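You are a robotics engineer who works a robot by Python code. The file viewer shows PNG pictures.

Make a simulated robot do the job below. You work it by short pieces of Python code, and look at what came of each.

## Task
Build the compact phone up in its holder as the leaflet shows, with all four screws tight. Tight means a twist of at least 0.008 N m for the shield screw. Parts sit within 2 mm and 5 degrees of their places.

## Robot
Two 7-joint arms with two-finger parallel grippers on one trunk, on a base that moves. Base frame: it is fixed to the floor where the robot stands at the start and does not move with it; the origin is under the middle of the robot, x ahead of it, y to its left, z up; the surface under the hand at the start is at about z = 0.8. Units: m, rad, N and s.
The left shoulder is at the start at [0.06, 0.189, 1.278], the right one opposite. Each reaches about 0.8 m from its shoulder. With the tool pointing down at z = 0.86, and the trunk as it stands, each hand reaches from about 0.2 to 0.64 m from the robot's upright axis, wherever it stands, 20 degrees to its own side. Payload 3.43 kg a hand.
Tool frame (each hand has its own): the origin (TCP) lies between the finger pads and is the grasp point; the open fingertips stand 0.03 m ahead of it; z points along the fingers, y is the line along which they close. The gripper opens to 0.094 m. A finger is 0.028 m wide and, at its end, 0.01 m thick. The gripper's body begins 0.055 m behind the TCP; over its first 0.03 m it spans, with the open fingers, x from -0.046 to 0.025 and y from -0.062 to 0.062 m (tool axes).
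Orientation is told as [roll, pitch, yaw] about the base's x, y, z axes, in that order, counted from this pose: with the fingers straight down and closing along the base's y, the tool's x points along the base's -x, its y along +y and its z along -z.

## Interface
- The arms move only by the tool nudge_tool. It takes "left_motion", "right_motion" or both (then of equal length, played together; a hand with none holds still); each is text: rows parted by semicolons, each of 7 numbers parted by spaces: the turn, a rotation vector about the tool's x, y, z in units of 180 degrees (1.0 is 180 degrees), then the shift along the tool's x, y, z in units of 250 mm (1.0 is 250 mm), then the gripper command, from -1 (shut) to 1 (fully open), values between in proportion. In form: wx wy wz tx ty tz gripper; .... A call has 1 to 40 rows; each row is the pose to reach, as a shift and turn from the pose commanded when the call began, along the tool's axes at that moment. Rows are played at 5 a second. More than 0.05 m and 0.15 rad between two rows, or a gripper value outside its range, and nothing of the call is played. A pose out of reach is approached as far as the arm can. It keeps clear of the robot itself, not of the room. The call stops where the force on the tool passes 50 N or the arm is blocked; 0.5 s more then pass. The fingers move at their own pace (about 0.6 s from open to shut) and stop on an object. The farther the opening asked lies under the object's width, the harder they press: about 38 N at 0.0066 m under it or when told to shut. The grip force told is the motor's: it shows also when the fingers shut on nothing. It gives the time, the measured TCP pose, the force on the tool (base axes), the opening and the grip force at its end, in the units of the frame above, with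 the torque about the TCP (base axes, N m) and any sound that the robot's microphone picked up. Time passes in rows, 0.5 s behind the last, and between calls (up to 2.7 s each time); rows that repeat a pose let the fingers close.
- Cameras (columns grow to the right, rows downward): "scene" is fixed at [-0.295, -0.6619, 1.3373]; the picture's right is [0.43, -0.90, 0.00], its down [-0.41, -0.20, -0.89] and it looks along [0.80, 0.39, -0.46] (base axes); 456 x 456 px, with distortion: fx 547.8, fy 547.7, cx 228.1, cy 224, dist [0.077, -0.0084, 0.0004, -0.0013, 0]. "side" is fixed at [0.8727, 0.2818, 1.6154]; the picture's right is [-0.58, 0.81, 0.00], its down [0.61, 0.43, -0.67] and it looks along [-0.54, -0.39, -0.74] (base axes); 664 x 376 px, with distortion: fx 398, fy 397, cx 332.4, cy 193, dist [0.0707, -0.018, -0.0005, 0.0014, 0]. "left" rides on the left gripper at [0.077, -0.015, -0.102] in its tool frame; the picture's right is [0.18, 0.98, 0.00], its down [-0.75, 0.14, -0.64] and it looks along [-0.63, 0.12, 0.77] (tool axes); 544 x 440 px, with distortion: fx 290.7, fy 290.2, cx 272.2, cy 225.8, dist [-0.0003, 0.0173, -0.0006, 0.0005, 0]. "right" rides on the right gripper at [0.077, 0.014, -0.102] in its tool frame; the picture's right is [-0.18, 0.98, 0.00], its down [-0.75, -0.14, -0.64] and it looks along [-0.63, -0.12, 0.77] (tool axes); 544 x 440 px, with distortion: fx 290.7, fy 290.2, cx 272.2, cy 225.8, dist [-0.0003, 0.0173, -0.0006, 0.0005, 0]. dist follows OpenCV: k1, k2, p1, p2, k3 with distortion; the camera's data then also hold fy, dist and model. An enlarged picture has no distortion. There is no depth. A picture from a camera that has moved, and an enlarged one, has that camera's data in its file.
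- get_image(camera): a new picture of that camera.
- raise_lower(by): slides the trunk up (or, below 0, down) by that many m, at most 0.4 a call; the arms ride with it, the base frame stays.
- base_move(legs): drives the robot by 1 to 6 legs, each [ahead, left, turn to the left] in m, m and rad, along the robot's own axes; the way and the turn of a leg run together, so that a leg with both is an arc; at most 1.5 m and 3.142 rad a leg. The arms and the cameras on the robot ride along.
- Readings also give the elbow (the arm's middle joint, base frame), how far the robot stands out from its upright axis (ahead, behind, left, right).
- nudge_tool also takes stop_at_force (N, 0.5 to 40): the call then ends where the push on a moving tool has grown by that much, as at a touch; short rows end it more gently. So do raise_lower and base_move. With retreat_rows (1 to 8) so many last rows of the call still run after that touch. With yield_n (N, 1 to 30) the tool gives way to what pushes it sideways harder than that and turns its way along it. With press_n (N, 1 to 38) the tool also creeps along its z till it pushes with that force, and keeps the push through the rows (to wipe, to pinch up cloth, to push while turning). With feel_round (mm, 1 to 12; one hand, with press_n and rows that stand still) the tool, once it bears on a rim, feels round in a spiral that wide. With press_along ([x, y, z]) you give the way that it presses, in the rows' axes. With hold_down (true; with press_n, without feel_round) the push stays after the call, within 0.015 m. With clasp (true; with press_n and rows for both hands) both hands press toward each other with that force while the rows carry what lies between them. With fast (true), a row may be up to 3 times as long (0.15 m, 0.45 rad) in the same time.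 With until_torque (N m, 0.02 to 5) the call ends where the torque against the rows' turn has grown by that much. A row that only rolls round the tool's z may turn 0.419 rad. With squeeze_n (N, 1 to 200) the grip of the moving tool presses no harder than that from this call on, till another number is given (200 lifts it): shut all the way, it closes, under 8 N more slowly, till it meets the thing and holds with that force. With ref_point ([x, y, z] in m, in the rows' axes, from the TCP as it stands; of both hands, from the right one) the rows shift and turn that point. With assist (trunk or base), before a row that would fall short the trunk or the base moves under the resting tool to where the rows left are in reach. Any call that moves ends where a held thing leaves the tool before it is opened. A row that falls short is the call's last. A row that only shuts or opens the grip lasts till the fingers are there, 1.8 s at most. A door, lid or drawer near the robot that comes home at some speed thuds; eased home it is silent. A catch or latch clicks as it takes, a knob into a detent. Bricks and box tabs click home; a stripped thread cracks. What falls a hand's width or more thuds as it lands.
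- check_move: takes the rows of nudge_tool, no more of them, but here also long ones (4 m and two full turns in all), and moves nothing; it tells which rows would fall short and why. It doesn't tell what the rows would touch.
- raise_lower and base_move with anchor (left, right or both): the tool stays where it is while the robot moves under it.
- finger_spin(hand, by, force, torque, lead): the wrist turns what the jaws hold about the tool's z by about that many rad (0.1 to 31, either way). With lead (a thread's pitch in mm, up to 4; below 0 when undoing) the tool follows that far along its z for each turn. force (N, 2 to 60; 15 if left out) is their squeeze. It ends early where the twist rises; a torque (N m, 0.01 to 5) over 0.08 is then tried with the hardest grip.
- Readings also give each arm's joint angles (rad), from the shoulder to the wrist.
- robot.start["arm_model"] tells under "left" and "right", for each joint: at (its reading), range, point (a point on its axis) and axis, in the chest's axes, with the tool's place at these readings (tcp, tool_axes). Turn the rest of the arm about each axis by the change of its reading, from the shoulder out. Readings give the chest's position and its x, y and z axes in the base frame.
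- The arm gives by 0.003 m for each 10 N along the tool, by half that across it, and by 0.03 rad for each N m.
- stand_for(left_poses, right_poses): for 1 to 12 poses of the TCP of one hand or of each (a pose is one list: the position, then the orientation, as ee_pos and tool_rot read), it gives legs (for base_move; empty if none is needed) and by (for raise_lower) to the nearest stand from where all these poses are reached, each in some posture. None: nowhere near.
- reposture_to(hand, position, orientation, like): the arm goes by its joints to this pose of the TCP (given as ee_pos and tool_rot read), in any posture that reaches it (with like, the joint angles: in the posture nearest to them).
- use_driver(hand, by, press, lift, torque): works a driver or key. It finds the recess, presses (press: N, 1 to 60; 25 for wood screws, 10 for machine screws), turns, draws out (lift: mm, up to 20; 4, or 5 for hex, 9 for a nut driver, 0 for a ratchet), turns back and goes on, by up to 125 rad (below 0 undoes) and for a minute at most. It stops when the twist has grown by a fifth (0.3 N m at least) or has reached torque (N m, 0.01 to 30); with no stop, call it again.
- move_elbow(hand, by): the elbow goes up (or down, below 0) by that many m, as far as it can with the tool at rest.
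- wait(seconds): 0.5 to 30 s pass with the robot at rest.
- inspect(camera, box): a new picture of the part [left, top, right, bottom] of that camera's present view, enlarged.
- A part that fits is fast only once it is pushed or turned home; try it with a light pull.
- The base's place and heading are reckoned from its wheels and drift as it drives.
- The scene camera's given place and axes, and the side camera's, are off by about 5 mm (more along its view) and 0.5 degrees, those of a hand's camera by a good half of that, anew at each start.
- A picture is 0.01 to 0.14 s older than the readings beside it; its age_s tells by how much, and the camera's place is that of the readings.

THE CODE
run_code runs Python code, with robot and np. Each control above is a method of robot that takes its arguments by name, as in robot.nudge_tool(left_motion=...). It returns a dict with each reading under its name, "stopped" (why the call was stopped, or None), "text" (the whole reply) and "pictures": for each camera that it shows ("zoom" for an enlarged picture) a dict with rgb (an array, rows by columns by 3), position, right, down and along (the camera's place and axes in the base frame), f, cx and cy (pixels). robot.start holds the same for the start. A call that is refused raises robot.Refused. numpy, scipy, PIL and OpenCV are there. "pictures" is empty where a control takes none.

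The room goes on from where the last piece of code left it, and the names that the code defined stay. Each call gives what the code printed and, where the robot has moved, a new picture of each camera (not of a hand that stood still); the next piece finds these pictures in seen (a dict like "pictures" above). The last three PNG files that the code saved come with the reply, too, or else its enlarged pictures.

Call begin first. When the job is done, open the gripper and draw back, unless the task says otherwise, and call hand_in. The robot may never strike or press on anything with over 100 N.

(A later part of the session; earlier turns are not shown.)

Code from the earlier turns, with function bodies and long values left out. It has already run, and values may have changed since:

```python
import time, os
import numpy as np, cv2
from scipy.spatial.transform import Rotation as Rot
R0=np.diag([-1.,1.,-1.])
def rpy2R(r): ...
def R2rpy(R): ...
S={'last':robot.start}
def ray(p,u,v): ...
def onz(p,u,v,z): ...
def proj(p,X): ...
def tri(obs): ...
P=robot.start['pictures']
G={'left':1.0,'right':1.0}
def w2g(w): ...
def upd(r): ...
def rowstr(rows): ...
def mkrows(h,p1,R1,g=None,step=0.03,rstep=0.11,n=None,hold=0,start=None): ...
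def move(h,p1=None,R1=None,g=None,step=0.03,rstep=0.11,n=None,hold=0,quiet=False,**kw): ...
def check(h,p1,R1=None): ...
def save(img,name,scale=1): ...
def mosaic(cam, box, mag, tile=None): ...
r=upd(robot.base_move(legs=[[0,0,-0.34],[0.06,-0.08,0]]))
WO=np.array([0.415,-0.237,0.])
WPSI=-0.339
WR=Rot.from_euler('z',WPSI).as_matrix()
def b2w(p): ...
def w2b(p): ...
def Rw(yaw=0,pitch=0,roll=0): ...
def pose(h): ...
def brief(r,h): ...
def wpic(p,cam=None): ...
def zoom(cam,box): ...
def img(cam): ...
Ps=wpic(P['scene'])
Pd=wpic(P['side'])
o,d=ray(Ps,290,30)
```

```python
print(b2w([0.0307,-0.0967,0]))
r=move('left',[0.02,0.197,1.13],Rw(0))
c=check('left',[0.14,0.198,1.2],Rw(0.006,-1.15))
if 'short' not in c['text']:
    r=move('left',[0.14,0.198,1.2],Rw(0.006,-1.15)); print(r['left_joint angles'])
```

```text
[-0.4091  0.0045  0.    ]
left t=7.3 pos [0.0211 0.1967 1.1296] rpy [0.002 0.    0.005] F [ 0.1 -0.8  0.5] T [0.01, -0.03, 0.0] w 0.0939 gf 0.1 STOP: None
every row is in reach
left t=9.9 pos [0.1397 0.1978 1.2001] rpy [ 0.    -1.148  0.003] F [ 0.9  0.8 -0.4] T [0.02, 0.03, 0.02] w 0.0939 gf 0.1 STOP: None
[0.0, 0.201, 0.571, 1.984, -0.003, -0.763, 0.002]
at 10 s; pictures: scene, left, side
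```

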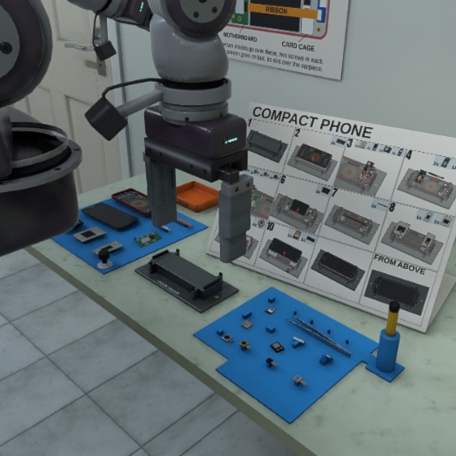

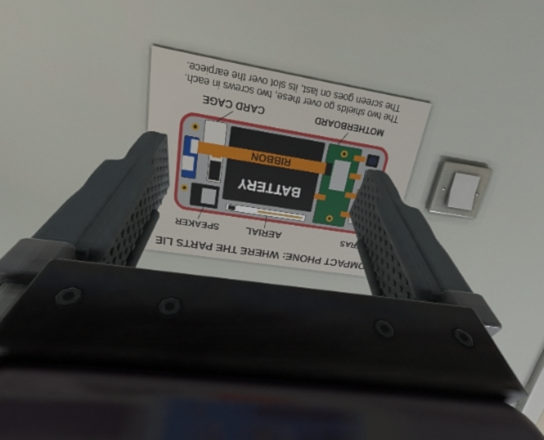

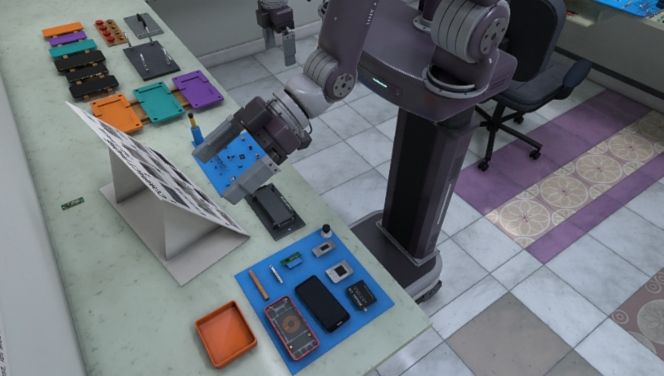

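```python
r=move('left',[0.15,0.198,1.24],Rw(0.006,-1.36))
def rectify(p,origin,ax_u,ax_v,w,h,res):
    # image of the plane origin + a*ax_u + b*ax_v, a in [0,w], b in [0,h]
    W,H=int(round(w/res)),int(round(h/res))
    a,b=np.meshgrid(np.arange(W)*res,np.arange(H)*res)
    X=np.array(origin)+a[...,None]*np.array(ax_u)+b[...,None]*np.array(ax_v)
    uv=proj(p,X.reshape(-1,3)).reshape(H,W,2).astype(np.float32)
    return cv2.remap(p['rgb'],uv[...,0],uv[...,1],cv2.INTER_CUBIC)
m=mosaic('left',[130,0,460,230],3)
save(rectify(m,[0.48,0.42,1.45],[0,-1,0],[0,0,-1],0.46,0.37,0.0004),'poster.png')
```

```text
left t=10.8 pos [0.1492 0.1988 1.2412] rpy [-0.025 -1.359  0.028] F [ 0.3  0.3 -0.5] T [-0.02, 0.01, 0.01] w 0.0939 gf 0.1 STOP: None
at 11 s; pictures: scene, left, side, poster.png
```

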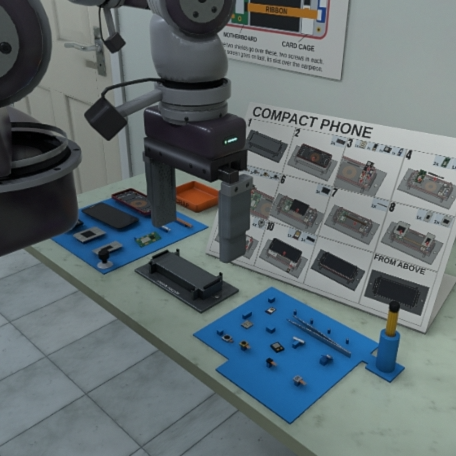

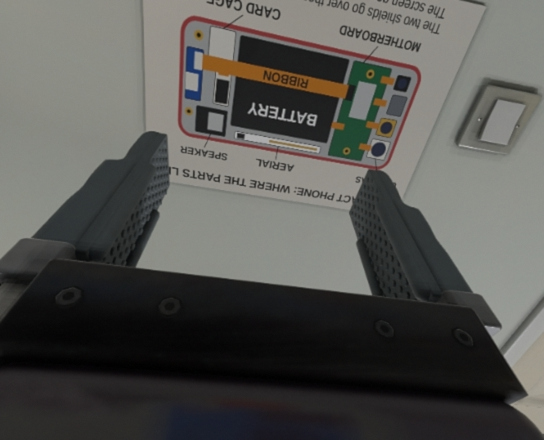

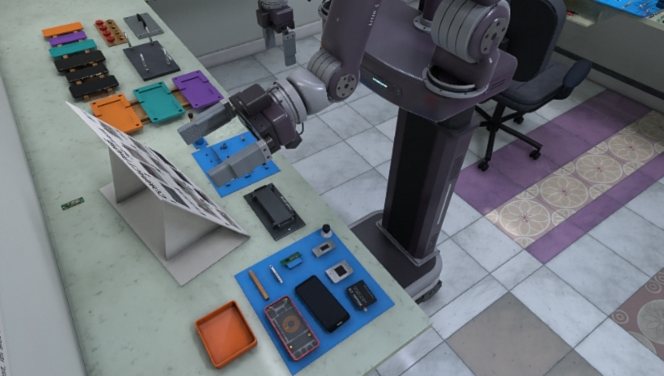

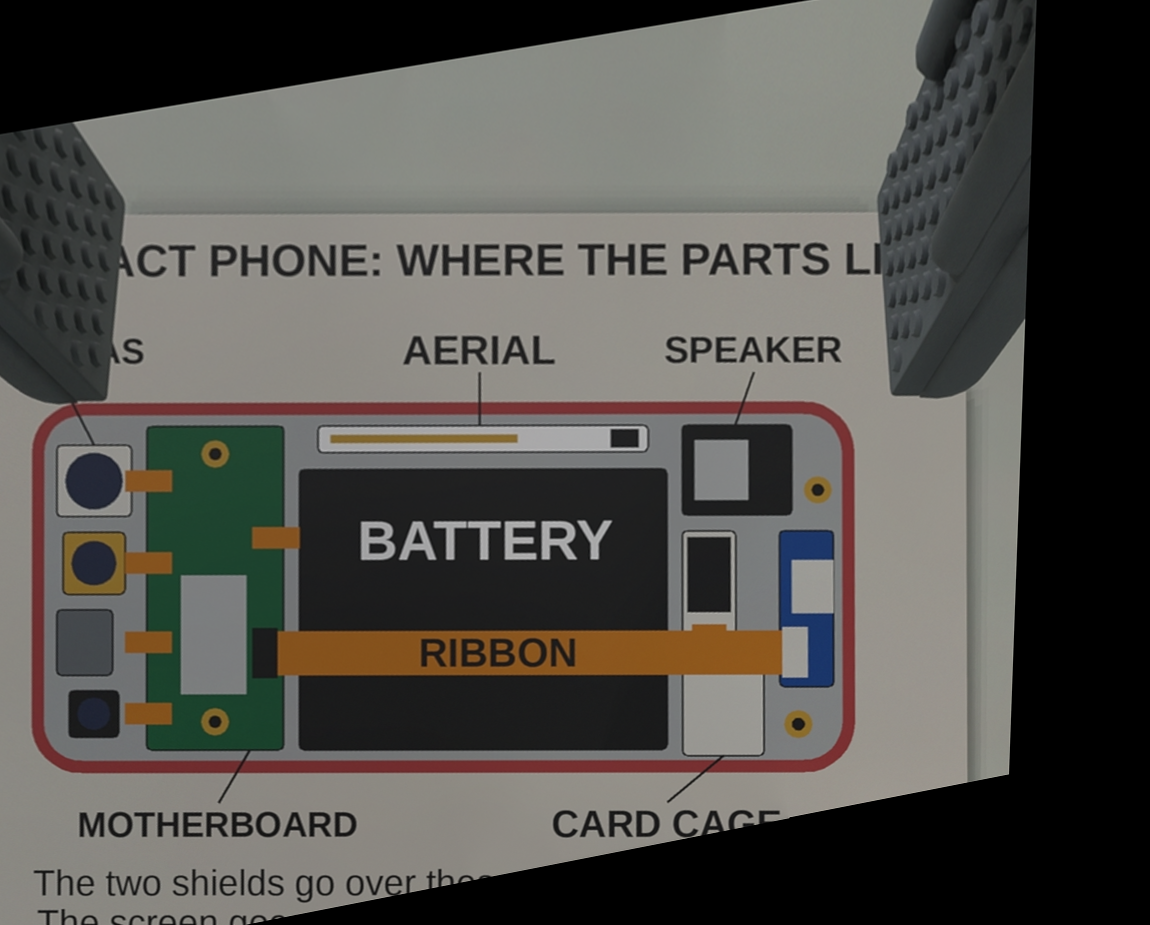

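```python
POSTER=rectify(m,[0.48,0.42,1.45],[0,-1,0],[0,0,-1],0.46,0.37,0.0004)
r=move('left',[0.02,0.198,1.1],Rw(0.006,0))
r=move('right',[-0.06,-0.185,1.08],Rw(0))
c=check('right',[0.07,-0.185,1.08],Rw(0,-0.72))
if 'short' not in c['text']:
    r=move('right',[0.07,-0.185,1.08],Rw(0,-0.72)); print(r['right_joint angles'])
```

```text
left t=13.7 pos [0.0194 0.1974 1.0979] rpy [0.004 0.004 0.007] F [-0.   0.6  0.7] T [-0.01, -0.04, 0.01] w 0.0939 gf 0.0 STOP: None
right t=15.5 pos [-0.0604 -0.1845  1.0807] rpy [ 0.002  0.003 -0.003] F [ 0.   0.  -0.2] T [-0.04, -0.01, 0.01] w 0.0939 gf 0.0 STOP: None
every row is in reach
right t=17.4 pos [ 0.0711 -0.1841  1.0795] rpy [-0.001 -0.716 -0.001] F [ 0.8  0.6 -0.1] T [-0.01, -0.06, 0.03] w 0.0939 gf 0.1 STOP: None
[0.014, 0.161, 0.827, 1.885, -0.016, -0.449, 0.009]
at 17 s; pictures: scene, right, left, side
```

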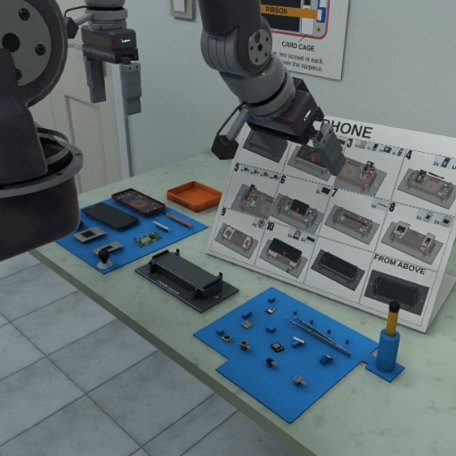

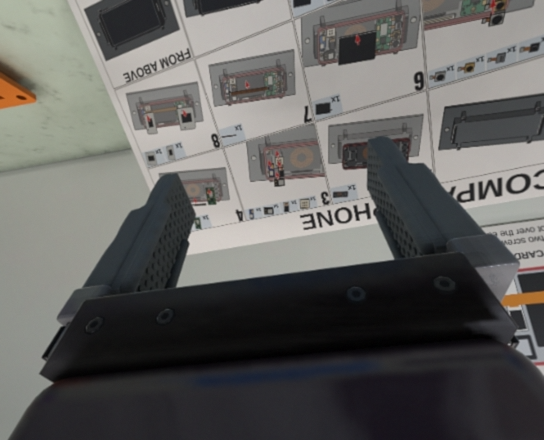

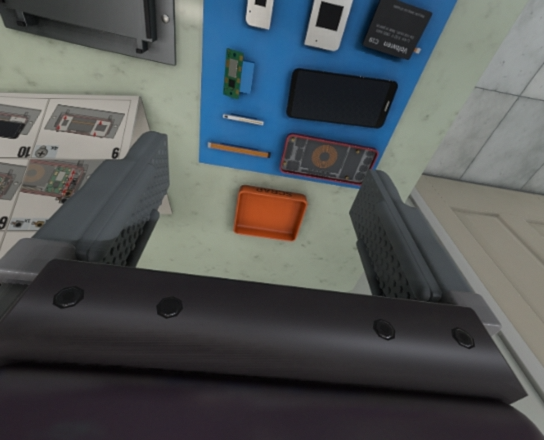

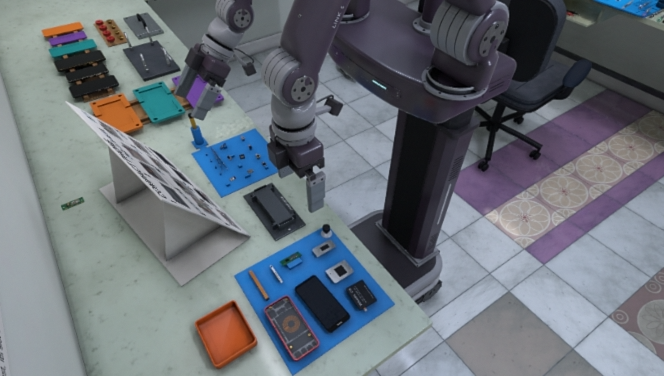

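```python
def flip(p): return p['rgb'][::-1,::-1]
m=mosaic('right',[160,120,365,232],6); save(flip(m),'a.png')
m=mosaic('right',[120,0,544,140],3.5); save(flip(m),'b.png')
```

```text
at 17 s; pictures: a.png, b.png
```

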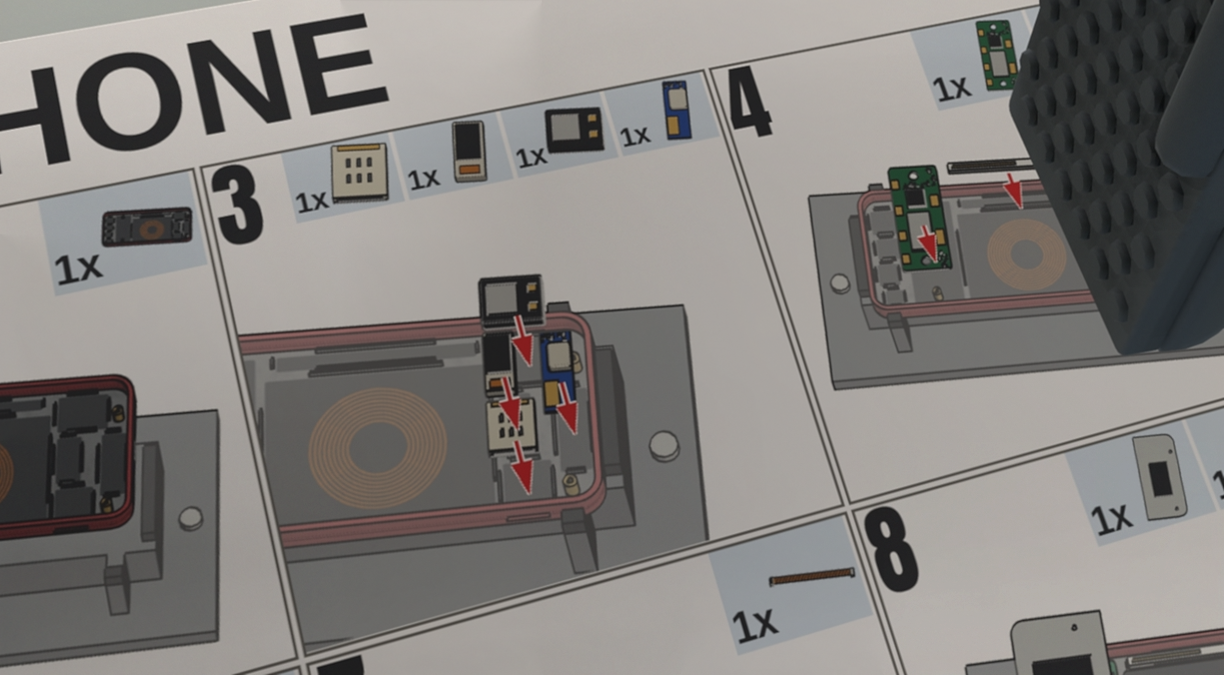

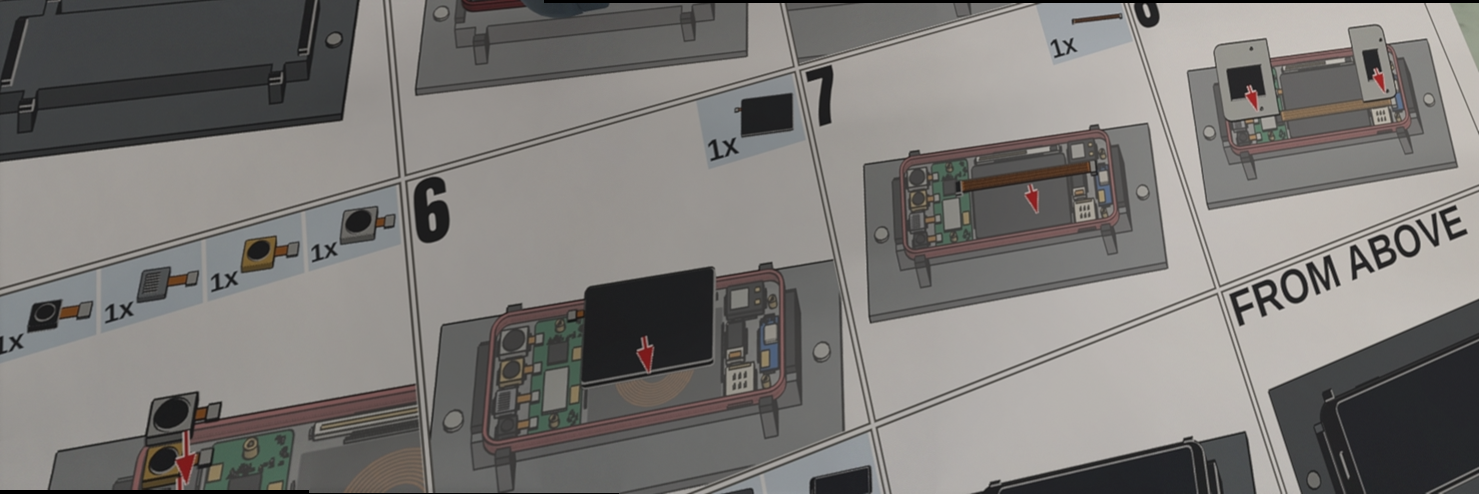

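```python
r=move('right',[0.03,-0.12,0.99],Rw(0.16,-0.66))
m=mosaic('right',[130,0,470,170],4); save(flip(m),'a.png')
r=move('right',[0.09,-0.27,1.08],Rw(-0.18,-0.8))
m=mosaic('right',[180,60,370,230],5); save(flip(m),'b.png')
```

```text
right t=18.7 pos [ 0.0291 -0.1196  0.9893] rpy [ 0.001 -0.669  0.163] F [-0.3  0.2  0.8] T [-0.01, 0.02, 0.02] w 0.0939 gf 0.1 STOP: None
right t=20.7 pos [ 0.092  -0.2717  1.0815] rpy [-0.004 -0.79  -0.175] F [-0.1 -0.1  1.3] T [-0.01, -0.01, -0.01] w 0.0939 gf 0.1 STOP: None
at 21 s; pictures: scene, right, side, a.png, b.png
```

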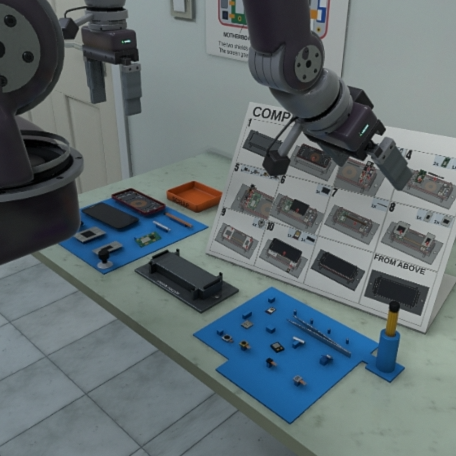

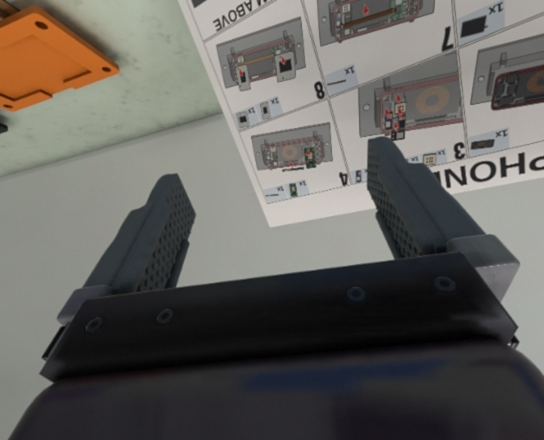

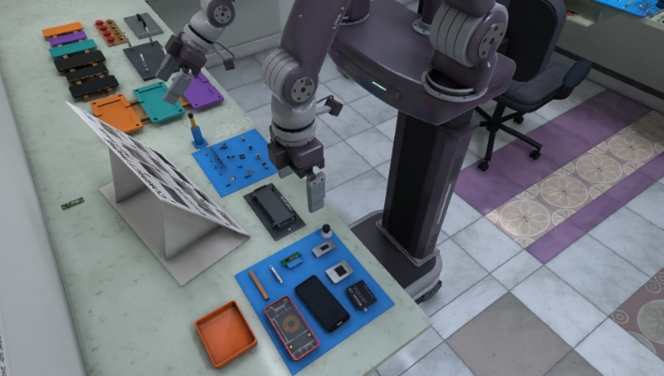

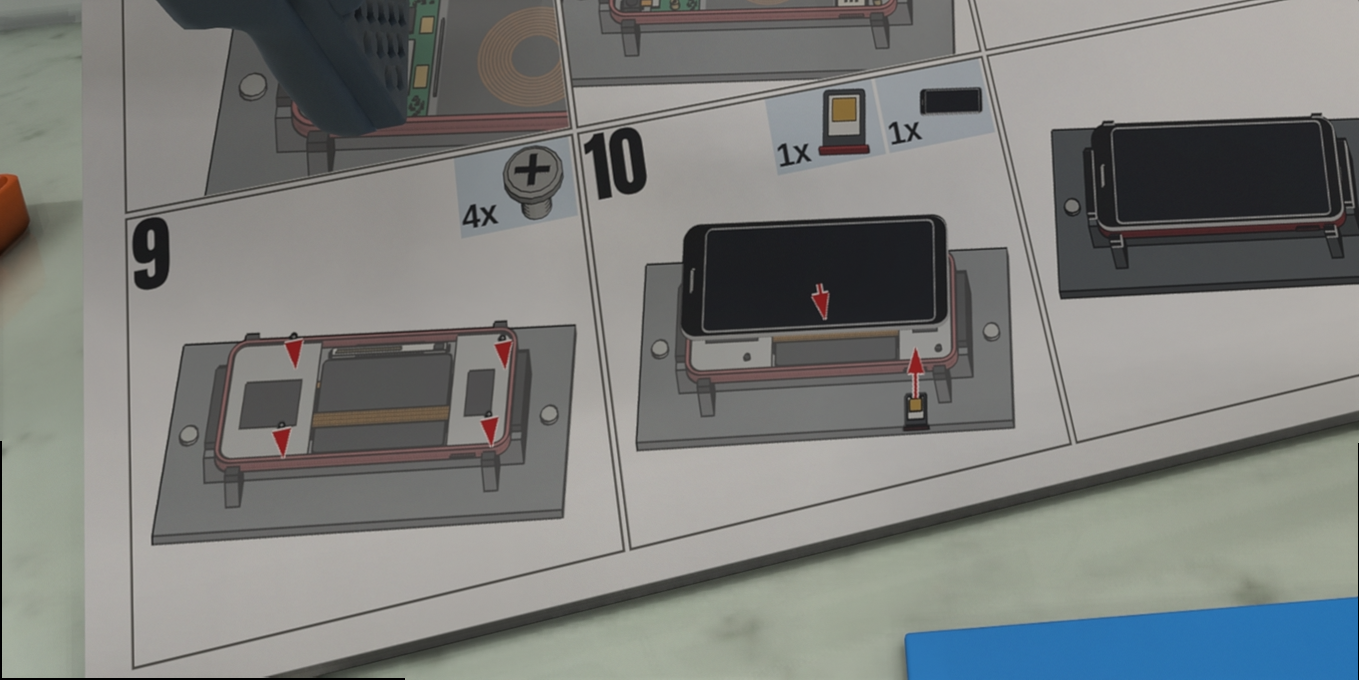

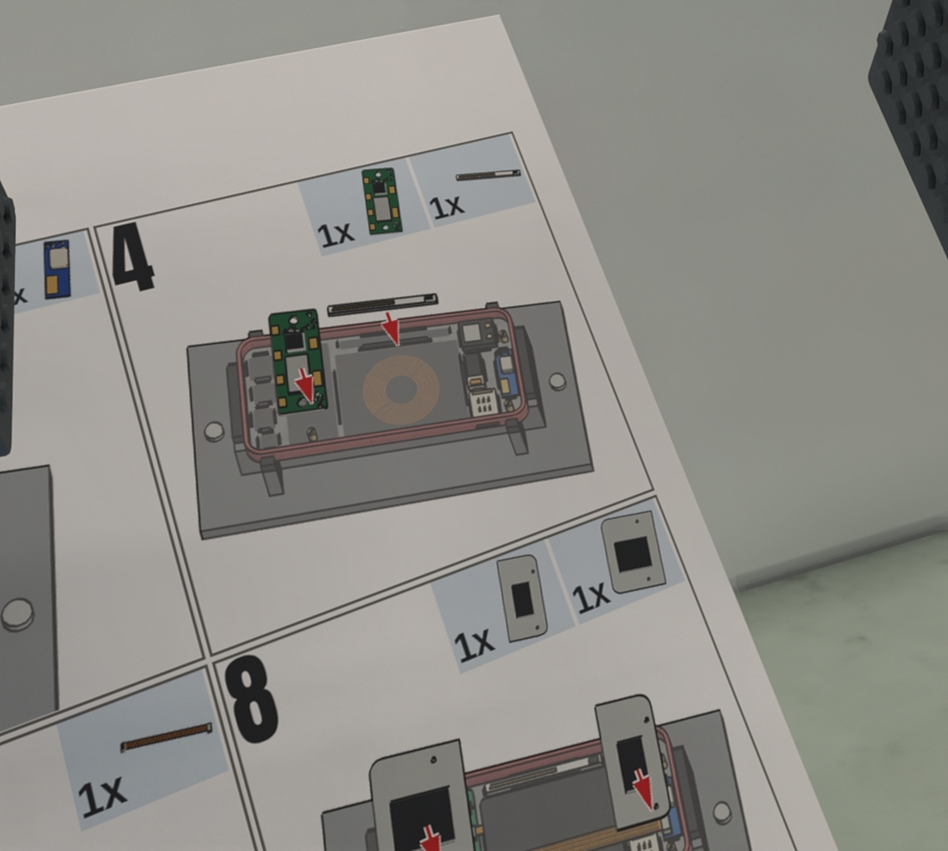

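```python
r=move('right',[-0.02,-0.23,1.05],Rw(0))
import pickle
def snap(h,box=(0,0,544,250),mag=3):
    m=mosaic(h,list(box),mag); m['tcp']=pose(h); m['w']=S['last'][h+'_gripper_width']; m['q']=S['last'][h+'_joint angles']; m['chest']=S['last']['chest position']; return m
CALL=[]
t0=time.time()
for p,R in [([0.05,0.24,0.95],Rw(0)),([0.07,0.24,0.93],Rw(0.8)),([0.07,0.24,0.93],Rw(1.57))]:
    r=move('left',p,R); print(r['left_joint angles'],r['chest position']); CALL.append(snap('left'))
print(time.time()-t0)
save(flip(CALL[0]),'a.png')
```

```text
right t=22.4 pos [ 0.0158 -0.2431  1.0589] rpy [-0.021 -0.268 -0.053] F [ 0.5 -0.2 -0.7] T [0.02, -0.02, 0.01] w 0.0939 gf 0.0 STOP: None
   | right hand out of reach, approached as far as the arm can: row 6 (row 6: the arm can't take that pose from this posture; short by 0.01 m and 0.07 rad)
left t=24.1 pos [0.0506 0.2403 0.9494] rpy [ 0.001 -0.005  0.005] F [-0.1  0.5  0.2] T [-0.02, -0.03, 0.01] w 0.0939 gf 0.1 STOP: None
[0.105, 0.815, 0.468, 1.518, -0.003, 0.337, -0.103] [0.0328, -0.0965, 1.278]
left t=26.0 pos [0.0716 0.2391 0.9304] rpy [0.006 0.007 0.797] F [-0.1 -0.9  0. ] T [0.0, 0.03, -0.01] w 0.0939 gf 0.1 STOP: None
[0.099, 0.922, 0.433, 1.4, 0.003, 0.393, 0.688] [0.033, -0.0965, 1.278]
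left t=28.0 pos [0.0699 0.2405 0.9285] rpy [-0.006 -0.002  1.574] F [ 0.6  0.5 -0.9] T [-0.03, -0.01, 0.0] w 0.0939 gf 0.0 STOP: None
[0.101, 0.913, 0.449, 1.41, 0.0, 0.363, 1.466] [0.0329, -0.0965, 1.278]
26.8466215133667
at 28 s; pictures: scene, right, left, side, a.png
```

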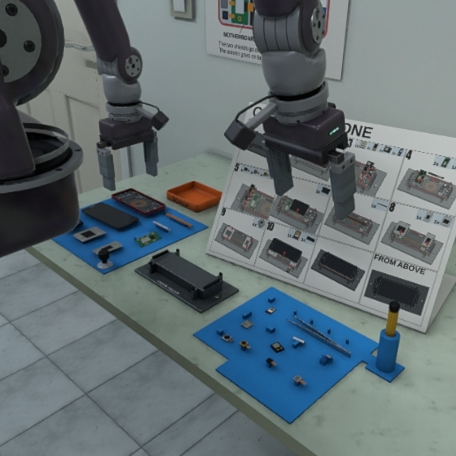

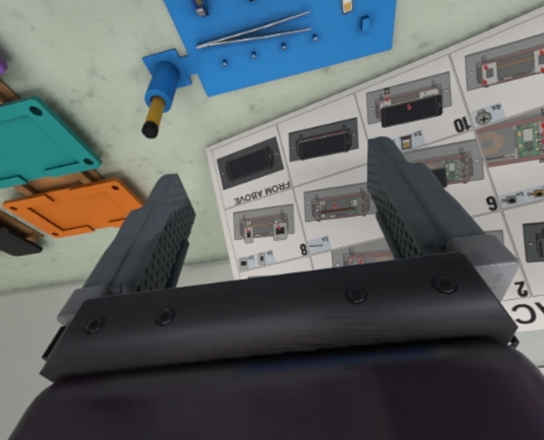

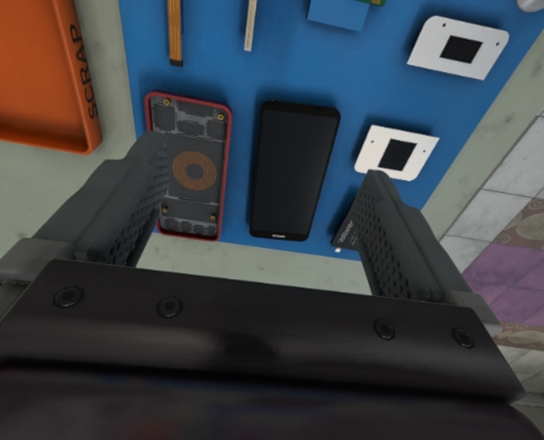

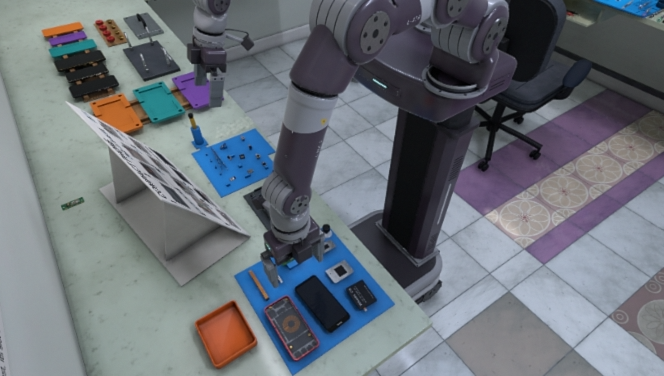

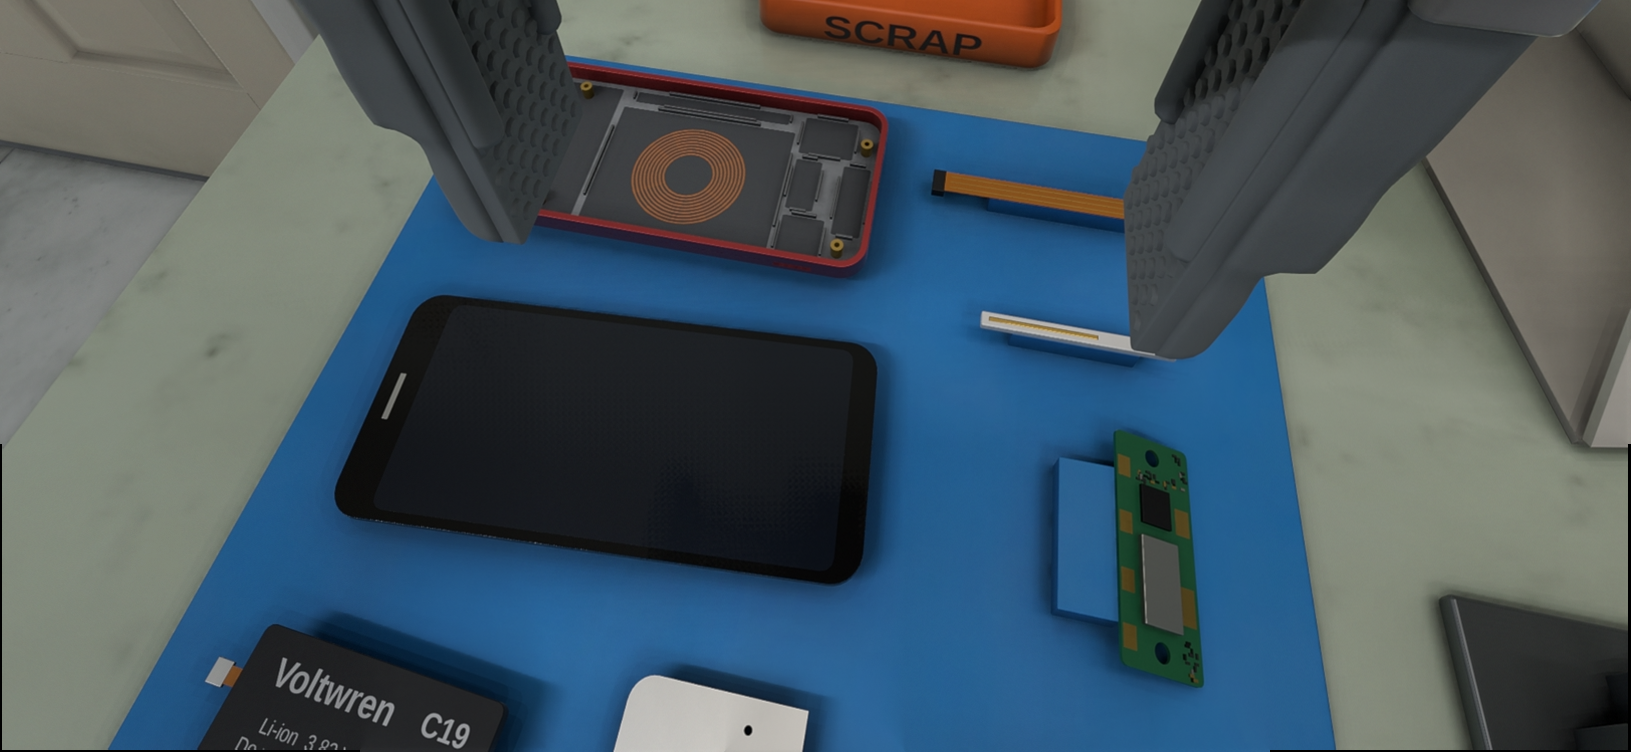

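```python
print(S['last']['right_joint angles'])
def repost(h,p,R,like=None):
    kw={} if like is None else {'like':list(map(float,like))}
    r=upd(robot.reposture_to(hand=h,position=[float(x) for x in w2b(p)],orientation=[float(x) for x in R2rpy(WR@R)],**kw)); brief(r,h); print(r[h+'_joint angles']); return r
repost('right',[-0.06,-0.23,1.07],Rw(0),like=[0.15,0.3,0.6,1.9,0,0.35,-0.15])
for p,R in [([0.03,0.22,0.92],Rw(2.5)),([0.03,0.22,0.92],Rw(1.2,0.0,0.3)),([0.0,0.25,0.92],Rw(0.1,0.2,0.0)),([0.0,0.22,0.90],Rw(-0.7)),([0.03,0.22,0.93],Rw(-1.57)),([0.03,0.22,0.93],Rw(-1.3,0,-0.3))]:
    r=move('left',p,R); print(r['left_joint angles']); CALL.append(snap('left'))
```

```text
[0.18, 0.546, 0.164, 2.182, -0.433, -0.024, 0.318]
right t=29.4 pos [-0.0588 -0.2302  1.0693] rpy [-0.002 -0.004 -0.001] F [-0.1  0.4  0.3] T [0.02, 0.03, 0.02] w 0.0939 gf 0.0 STOP: None
[0.169, 0.365, 0.194, 2.26, -0.003, 0.319, -0.159]
left t=31.6 pos [0.0281 0.2208 0.9199] rpy [0.    0.003 2.502] F [-0.   0.4 -1.1] T [0.04, -0.02, 0.03] w 0.0939 gf 0.1 STOP: None
[0.061, 0.852, 0.382, 1.67, 0.014, 0.234, 2.421]
left t=34.5 pos [0.0311 0.2197 0.9202] rpy [0.301 0.005 1.199] F [-0.7 -0.8 -0.1] T [-0.03, 0.05, 0.0] w 0.0939 gf 0.1 STOP: None
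[0.0, 1.016, 0.267, 1.449, -0.164, 0.698, 1.333]
left t=37.1 pos [0.0003 0.2495 0.9199] rpy [0.006 0.194 0.103] F [-0.5 -0.1 -1.1] T [-0.02, -0.03, 0.02] w 0.0939 gf 0.1 STOP: None
[0.141, 0.901, 0.34, 1.628, -0.03, 0.466, -0.016]
left t=39.2 pos [-0.0006  0.2207  0.9013] rpy [-0.001  0.003 -0.705] F [ 0.4 -0.5  0.5] T [-0.01, -0.02, 0.01] w 0.0939 gf 0.0 STOP: None
[0.065, 0.857, 0.435, 1.73, -0.012, 0.12, -0.764]
left t=41.2 pos [0.0295 0.2198 0.9299] rpy [-0.003 -0.008 -1.57 ] F [-0.4  1.2 -0.2] T [0.0, 0.0, -0.02] w 0.0939 gf 0.1 STOP: None
[0.063, 0.827, 0.38, 1.674, 0.03, 0.264, -1.665]
left t=42.4 pos [0.0312 0.22   0.9295] rpy [-0.297  0.007 -1.299] F [ 0.3 -0.1 -0.1] T [-0.03, -0.03, 0.01] w 0.0939 gf 0.1 STOP: None
[0.084, 1.002, 0.255, 1.456, 0.068, 0.721, -1.443]
at 42 s; pictures: scene, right, left, side, 200_zoom.png, 201_zoom.png, 202_zoom.png
```

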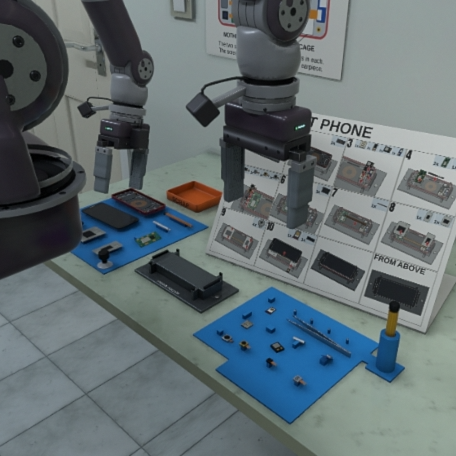

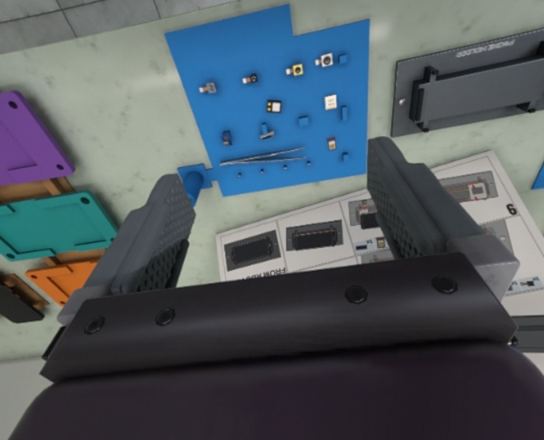

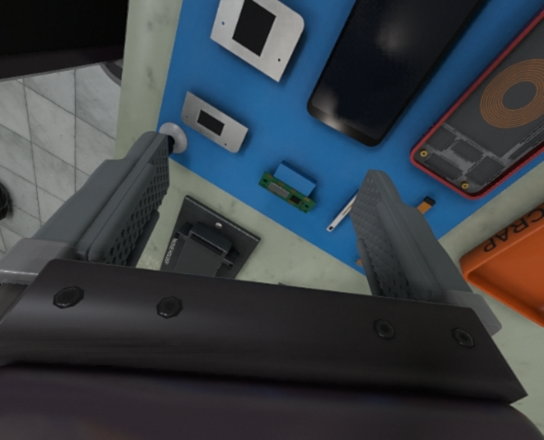

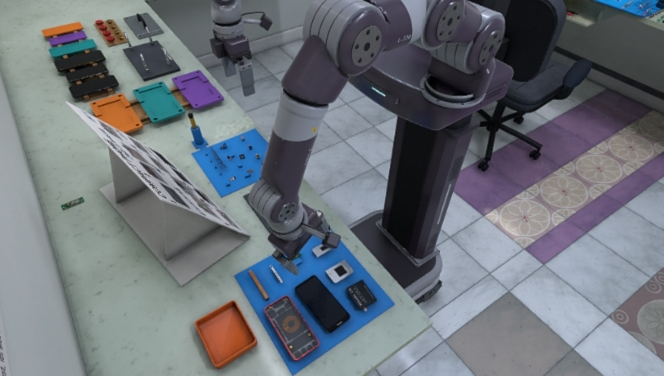

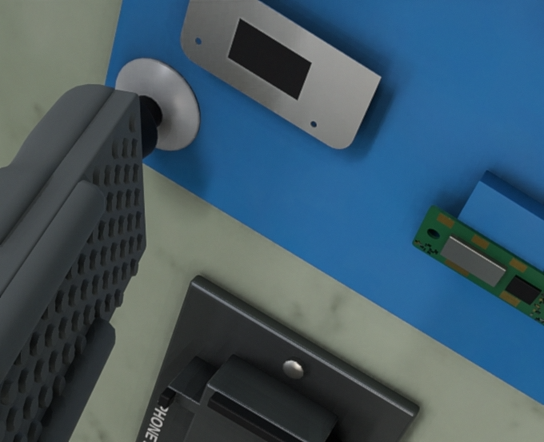

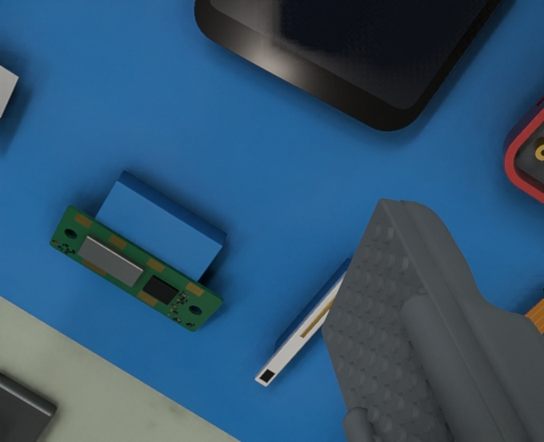

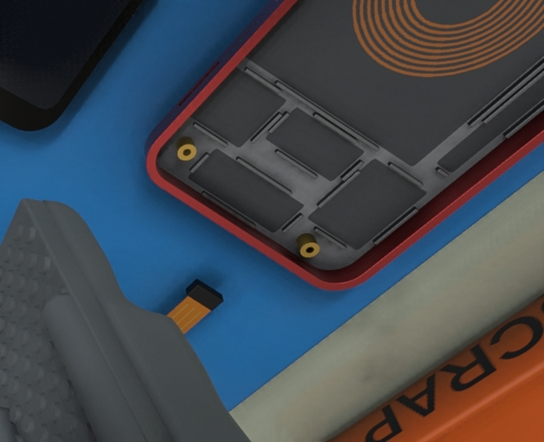

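```python
from scipy.optimize import least_squares
def ortho(p,c,z,size,res):
    # top view, up=+X, right=-Y; size=(sx,sy)
    sx,sy=(size,size) if np.isscalar(size) else size
    return rectify(p,[c[0]+sx/2,c[1]+sy/2,z],[0,-1,0],[-1,0,0],sy,sx,res)
def o2w(c,z,size,res,u,v):
    sx,sy=(size,size) if np.isscalar(size) else size
    return np.array([c[0]+sx/2-v*res,c[1]+sy/2-u*res,z])
def corr(p,d):
    # apply correction d (3 shift, 3 turn; camera axes) to a picture's camera
    M=np.array([p['right'],p['down'],p['along']]).T
    U,_,Vt=np.linalg.svd(M); M=U@Vt
    q=dict(p); q['position']=np.array(p['position'])+M@d[:3]; M2=M@Rot.from_rotvec(d[3:6]).as_matrix()
    q['right'],q['down'],q['along']=M2.T; return q
def fingermask(p):
    # True where the gripper (open) is not in the way
    h,w=p['rgb'].shape[:2]; s=p['f']/290.7
    if p['cam']=='left': poly=[(0,245),(100,155),(145,126),(173,130),(174,185),(140,262),(368,290),(345,207),(366,165),(392,168),(430,208),(490,290),(544,320),(544,440),(0,440)]
    else: poly=[(0,330),(55,300),(125,210),(158,170),(182,170),(200,212),(180,282),(390,255),(364,190),(364,132),(395,132),(440,165),(520,235),(544,250),(544,440),(0,440)]
    pts=np.array([[(u-272.2)*s+p['cx'],(v-225.8)*s+p['cy']] for u,v in poly]).astype(np.int32)
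    m=np.full((h,w),255,np.uint8); cv2.fillPoly(m,[pts],0); m[:6]=0;m[-6:]=0;m[:,:6]=0;m[:,-6:]=0
    return m
def tracks(views,c,z,size,res,maxd=0.012):
    sift=cv2.SIFT_create(nfeatures=4000,contrastThreshold=0.02); F=[]
    for p in views:
        o=ortho(p,c,z,size,res); mk=dict(p); mk['rgb']=fingermask(p); mo=(ortho(mk,c,z,size,res)>250).astype(np.uint8)*255
        mo=cv2.erode(mo,np.ones((15,15)))
        k,d=sift.detectAndCompute(cv2.cvtColor(o,cv2.COLOR_RGB2GRAY),mo)
        X=np.array([o2w(c,z,size,res,a.pt[0]-0.25,a.pt[1]-0.25) for a in k]); F.append((X,d,np.array([a.angle for a in k]),np.array([a.size for a in k])))
    pairs=[]
    for i in range(len(views)):
        for j in range(i+1,len(views)):
            ms=cv2.BFMatcher().knnMatch(F[i][1],F[j][1],k=2)
            for a,b in ms:
                if a.distance<0.7*b.distance and a.distance<200:
                    qi,tj=a.queryIdx,a.trainIdx
                    if np.linalg.norm(F[i][0][qi]-F[j][0][tj])<maxd and abs((F[i][2][qi]-F[j][2][tj]+180)%360-180)<15 and F[i][3][qi]<14:
                        pairs.append(((i,qi),(j,tj)))
    par={}
    def fd(a):
        while par.setdefault(a,a)!=a: a=par[a]
        return a
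    for a,b in pairs: par[fd(a)]=fd(b)
    gs={}
    for a in list(par): gs.setdefault(fd(a),[]).append(a)
    T=[]
    for g in gs.values():
        if len(set(i for i,_ in g))==len(g) and len(g)>=2:
            T.append([(i,)+tuple(proj(views[i],F[i][0][k])[0]) for i,k in g])
    return T
TL=tracks(CALL,[0.06,0.22],0.812,(0.34,0.36),0.0002)
print(len(TL),np.bincount([len(t) for t in TL]),np.bincount([o[0] for t in TL for o in t]))
def ba(views,T,free=False,d0=None,sig=(0.0003,0.0006)):
    vi=np.array([o[0] for t in T for o in t]); ti=np.array([k for k,t in enumerate(T) for o in t])
    n=np.array([[(o[1]-views[o[0]]['cx'])/views[o[0]]['f'],(o[2]-views[o[0]]['cy'])/views[o[0]]['f'],1] for t in T for o in t]); n/=np.linalg.norm(n,axis=1)[:,None]
    def res(x,full=False):
        vs=[corr(p,x[:6]+(x[6+6*i:12+6*i] if free else 0)) for i,p in enumerate(views)]
        O=np.array([v['position'] for v in vs])[vi]; M=np.array([np.array([v['right'],v['down'],v['along']]).T for v in vs])[vi]
        D=np.einsum('nij,nj->ni',M,n); Pm=np.eye(3)-D[:,:,None]*D[:,None,:]
        A=np.zeros((len(T),3,3)); b=np.zeros((len(T),3)); np.add.at(A,ti,Pm); np.add.at(b,ti,np.einsum('nij,nj->ni',Pm,O))
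        X=np.linalg.solve(A+1e-9*np.eye(3),b[...,None])[...,0]
        e=np.einsum('nij,nj->ni',Pm,X[ti]-O); e=e*(0.2/np.linalg.norm(X[ti]-O,axis=1))[:,None]
        if full: return X,np.linalg.norm(e,axis=1),vi,ti,vs
        r=[e.ravel()/0.0001, x[:3]/0.01,x[3:6]/0.02]
        if free: r.append((x[6:].reshape(-1,6)/np.repeat(sig,3)).ravel())
        return np.concatenate(r)
    x0=np.zeros(6+(6*len(views) if free else 0))
    if d0 is not None: x0[:6]=d0[:6]
    s=least_squares(res,x0,loss='soft_l1',x_scale=1e-3)
    return s.x,res(s.x,True)
x,(X,e,vi,ti,vs)=ba(CALL,TL); print(x*1000,np.median(e)*1000,[round(np.median(e[vi==i])*1000,3) for i in range(len(CALL))])
good=[t for k,t in enumerate(TL) if e[ti==k].max()<0.0008]; print(len(good))
x2,(X,e,vi,ti,vs)=ba(CALL,good,True,x); print(x2.reshape(-1,6)*1000,np.median(e)*1000)
save(ortho(vs[0],[0.06,0.22],0.812,(0.34,0.36),0.0008),'a.png')
```

```text
954 [  0   0 657 159  82  38  18] [222 488 169 324 221 384  86 266 257]
[ 3.0346  1.6562  5.0154  4.0125 -0.8969 -4.7144] 0.2947862573808171 [np.float64(0.682), np.float64(0.151), np.float64(0.377), np.float64(0.226), np.float64(0.406), np.float64(0.112), np.float64(0.607), np.float64(0.425), np.float64(0.454)]
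846
[[ 2.789  -0.9111  7.3239 -4.336  -1.4297  2.8537]
 [ 0.3314  0.3059  0.0615 -0.5767 -0.2387  0.7108]
 [-0.0827 -0.4921 -0.7013  0.0869  1.2383  0.218 ]
 [-0.3435 -0.6324  0.1535  0.2941 -0.0945 -0.273 ]
 [-0.0787  0.9817 -0.1208  0.1087 -2.1481  0.3579]
 [ 0.3585 -0.124  -0.0633  0.0664  0.3445  0.335 ]
 [-0.0353  0.8625  0.4003 -0.0939 -0.2189 -0.4865]
 [ 0.2193 -0.4203 -0.3232  0.0962 -0.1658 -0.0525]
 [-0.1051 -0.1667 -0.0454  0.4324  0.2598 -0.5085]
 [-0.1196  0.4321  0.8477 -0.732   0.1887 -0.2052]] 0.017059336499472406
at 42 s; pictures: a.png
```

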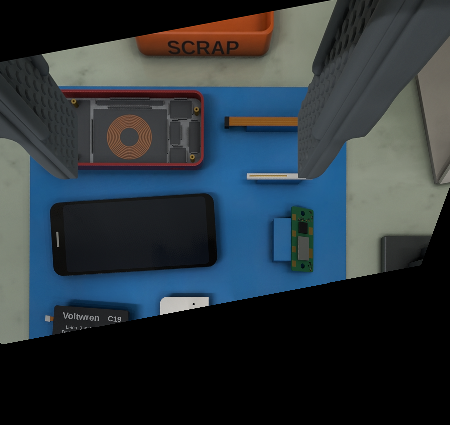

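```python
DC={'left':x2[:6].copy(),'right':np.zeros(6)}
SIFT=cv2.SIFT_create(nfeatures=3000,contrastThreshold=0.015)
def feats(p,c,z,size,res,mask=None):
    o=ortho(p,c,z,size,res); mk=dict(p); mk['rgb']=fingermask(p) if mask is None else mask
    mo=cv2.erode((ortho(mk,c,z,size,res)>250).astype(np.uint8)*255,np.ones((11,11)))
    k,d=SIFT.detectAndCompute(cv2.cvtColor(o,cv2.COLOR_RGB2GRAY),mo)
    if len(k)==0: return None
    X=np.array([o2w(c,z,size,res,a.pt[0]-0.25,a.pt[1]-0.25) for a in k])
    return dict(X=X,uv=proj(p,X),d=d,ang=np.array([a.angle for a in k]),size=np.array([a.size for a in k])*res)
def buildmap(vs,T,X,ok,c,z,size,res):
    Xs=[];Ds=[];An=[]
    for i,p in enumerate(vs):
        f=feats(p,c,z,size,res)
        for k,t in enumerate(T):
            if not ok[k]: continue
            for o in t:
                if o[0]==i:
                    dd=np.linalg.norm(f['uv']-np.array(o[1:]),axis=1)
                    for j in np.where(dd<0.8)[0]: Xs.append(X[k]);Ds.append(f['d'][j]);An.append(f['ang'][j])
    return dict(X=np.array(Xs),d=np.array(Ds),ang=np.array(An),z=z,res=res)
def Mof(p): return np.array([p['right'],p['down'],p['along']]).T
def pnp(p,X,uv,sig=(0.001,0.003),s_px=0.00005):
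    n=np.c_[(uv[:,0]-p['cx'])/p['f'],(uv[:,1]-p['cy'])/p['f'],np.ones(len(uv))]; n/=np.linalg.norm(n,axis=1)[:,None]
    def err(x):
        q=corr(p,x); c=(X-q['position'])@Mof(q); return c-n*np.sum(c*n,1)[:,None]
    x=np.zeros(6)
    for sc in (20,5,1):
        x=least_squares(lambda x:np.r_[err(x).ravel()/(s_px*sc),x/np.repeat(sig,3)/np.sqrt(sc)*0.5],x,loss='cauchy',x_scale=1e-3).x
    e=np.linalg.norm(err(x),axis=1); return corr(p,x),x,e
def localize(p,MAP,c,size,mask=None,maxd=0.004,verbose=True):
    f=feats(p,c,MAP['z'],size,MAP['res'],mask)
    uvm=proj(p,MAP['X']); sc=p['f']/np.linalg.norm(MAP['X']-p['position'],axis=1)
    from scipy.spatial.distance import cdist
    near=cdist(f['uv'],uvm)<maxd*sc[None,:]
    near&=np.abs((f['ang'][:,None]-MAP['ang'][None,:]+180)%360-180)<20
    D=cdist(f['d'],MAP['d']); D[~near]=1e9
    j=D.argmin(1); dm=D.min(1); ok=dm<190
    D2=D.copy(); D2[cdist(MAP['X'][j],MAP['X'])<0.0003]=1e9; ok&=dm<0.8*D2.min(1)
    q,x,e=pnp(p,MAP['X'][j[ok]],f['uv'][ok]); q['ninl']=int((e<0.00012).sum()); q['dx']=x
    if verbose: print('   loc n=%d inl=%d med=%.3f'%(ok.sum(),q['ninl'],np.median(e)*1000),'dx',np.round(x*1000,2))
    return q
okL=np.array([e[ti==k].max()<0.00008 and (len(good[k])>=3) for k in range(len(good))]); print(okL.sum())
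MAPL=buildmap(vs,good,X,okL,[0.06,0.22],0.812,(0.34,0.36),0.0002); print(MAPL['X'].shape); VL=vs
# nominal camera in tool frame
def camnom(h):
    Ms=[];ps=[]
    for p in (CALL if h=='left' else CALR):
        t,R=p['tcp']; Ms.append(R.T@Mof(p)); ps.append(R.T@(p['position']-t))
    U,_,Vt=np.linalg.svd(np.mean(Ms,0)); return np.mean(ps,0),U@Vt,np.std(ps,0)
CN={'left':camnom('left')}; print(CN)
def tool_from_cam(q):
    h=q['cam']; pc,Mc,_=CN[h]; d=DC[h]
    pc2=pc+Mc@d[:3]; Mc2=Mc@Rot.from_rotvec(d[3:6]).as_matrix()
    R=Mof(q)@Mc2.T; return q['position']-R@pc2,R
r=move('left',[0.02,0.27,0.91],Rw(0))
def nud(h,t=(0,0,0),w=(0,0,0),g=None,n=1,hold=0,**kw):
    g=G[h] if g is None else g
    rows=[list(np.array(w)*s/np.pi)+list(np.array(t)*s/0.25)+[g] for s in list(np.arange(1,n+1)/n)+[1.]*hold]
    r=upd(robot.nudge_tool(**{h+'_motion':rowstr(rows)},**kw)); G[h]=g; return r
cum=np.zeros(3); log=[]
for t in [(0,0,0),(0,0,0),(0.0003,0,0),(0.0003,0,0),(-0.0003,0,0),(0,0.0003,0),(0,0.0003,0),(0,-0.0003,0),(0,0,0.0003),(0,0,0.0003),(0,0,-0.0003),(0.002,0,0),(-0.002,0,0),(0,0,-0.02),(0,0,0.02)]:
    nud('left',t); cum+=R0@np.array(t)
    p=corr(snap('left',(130,0,400,140),3),DC['left']); q=localize(p,MAPL,[0.03,0.27],(0.2,0.24),verbose=False)
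    tp,R=tool_from_cam(q); rp,Rr=pose('left')
    print('cmd',cum*1000,'true-cmd',np.round((tp-cum-[0.02,0.27,0.91])*1000,2),np.round(R2rpy(R)*1000,1),'read-cmd',np.round((rp-cum-[0.02,0.27,0.91])*1000,1),np.round(R2rpy(Rr)*1000,0),q['ninl'])
save(np.zeros((8,8,3)),'z.png')
```

```text
176
(882, 3)
{'left': (array([ 0.0779, -0.0142, -0.1017]), array([[ 0.1844, -0.7543, -0.6301],
       [ 0.9829,  0.1414,  0.1183],
       [-0.0001, -0.6411,  0.7674]]), array([0.0007, 0.001 , 0.0006]))}
left t=45.4 pos [0.0184 0.2696 0.9095] rpy [-0.001 -0.004  0.005] F [-0.8  0.1 -0.4] T [0.0, 0.0, 0.0] w 0.0939 gf 0.0 STOP: None
cmd [0. 0. 0.] true-cmd [-0.23 -0.55 -0.16] [-1.1 -3.2  3.4] read-cmd [-1.7 -0.6 -0.3] [-1. -6.  4.] 85
cmd [0. 0. 0.] true-cmd [-0.33 -0.42 -0.09] [-2.3 -4.6  2. ] read-cmd [-1.7 -0.6 -0.4] [-1. -3.  3.] 91
cmd [-0.3  0.   0. ] true-cmd [-0.32 -0.39  0.02] [-2.5 -3.8  1.8] read-cmd [-1.7 -0.6 -0.2] [-1. -3.  3.] 95
cmd [-0.6  0.   0. ] true-cmd [-0.43 -0.4  -0.  ] [-0.7 -3.4  1.9] read-cmd [-0.6  0.6  0.8] [-1. -3.  3.] 93
cmd [-0.3  0.   0. ] true-cmd [-0.73 -0.33 -0.05] [-0.2 -2.4  2.6] read-cmd [-1.1  0.7  0.9] [-1. -3.  3.] 93
cmd [-0.3  0.3  0. ] true-cmd [-0.87 -0.83 -0.14] [ 1.3 -3.6  1.6] read-cmd [-1.1  0.4  0.8] [-1. -3.  3.] 85
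cmd [-0.3  0.6  0. ] true-cmd [-0.74 -0.14  0.17] [-1.  -4.   1.8] read-cmd [-0.5 -0.5  0. ] [-1. -3.  3.] 90
cmd [-0.3  0.3  0. ] true-cmd [-0.57 -0.36 -0.75] [-1.6 -3.3  2.1] read-cmd [ 0.6  0.  -0.2] [-1. -3.  3.] 91
cmd [-0.3  0.3 -0.3] true-cmd [-0.56 -0.31 -0.38] [-1.9 -4.1  2.1] read-cmd [0.6 0.  0.2] [-1. -3.  3.] 94
cmd [-0.3  0.3 -0.6] true-cmd [-0.62 -0.25  0.08] [-2.8 -4.9  1.5] read-cmd [0.7 0.1 0.5] [-1. -3.  3.] 87
cmd [-0.3  0.3 -0.3] true-cmd [-0.56 -0.27 -0.22] [-2.8 -4.1  1.5] read-cmd [0.7 0.1 0.2] [-1. -3.  3.] 90
cmd [-2.3  0.3 -0.3] true-cmd [-0.31 -0.25 -0.16] [-1.2 -5.   1.5] read-cmd [-0.3 -0.6  0.1] [-1. -5.  3.] 90
cmd [-0.3  0.3 -0.3] true-cmd [-0.93 -0.04 -0.08] [-1.4 -2.6  1.9] read-cmd [ 0.1 -0.   0.4] [-1. -3.  3.] 94
cmd [-0.3  0.3 19.7] true-cmd [-0.79  0.58 -1.  ] [-2.1 -3.1  2.1] read-cmd [-0.5  0.8 -1.5] [-1. -3.  3.] 101
cmd [-0.3  0.3 -0.3] true-cmd [-0.91 -0.1   0.  ] [-1.5 -1.5  1.9] read-cmd [-0.7 -0.2 -0.5] [-1. -2.  3.] 89
at 52 s; pictures: scene, left, side, z.png
```

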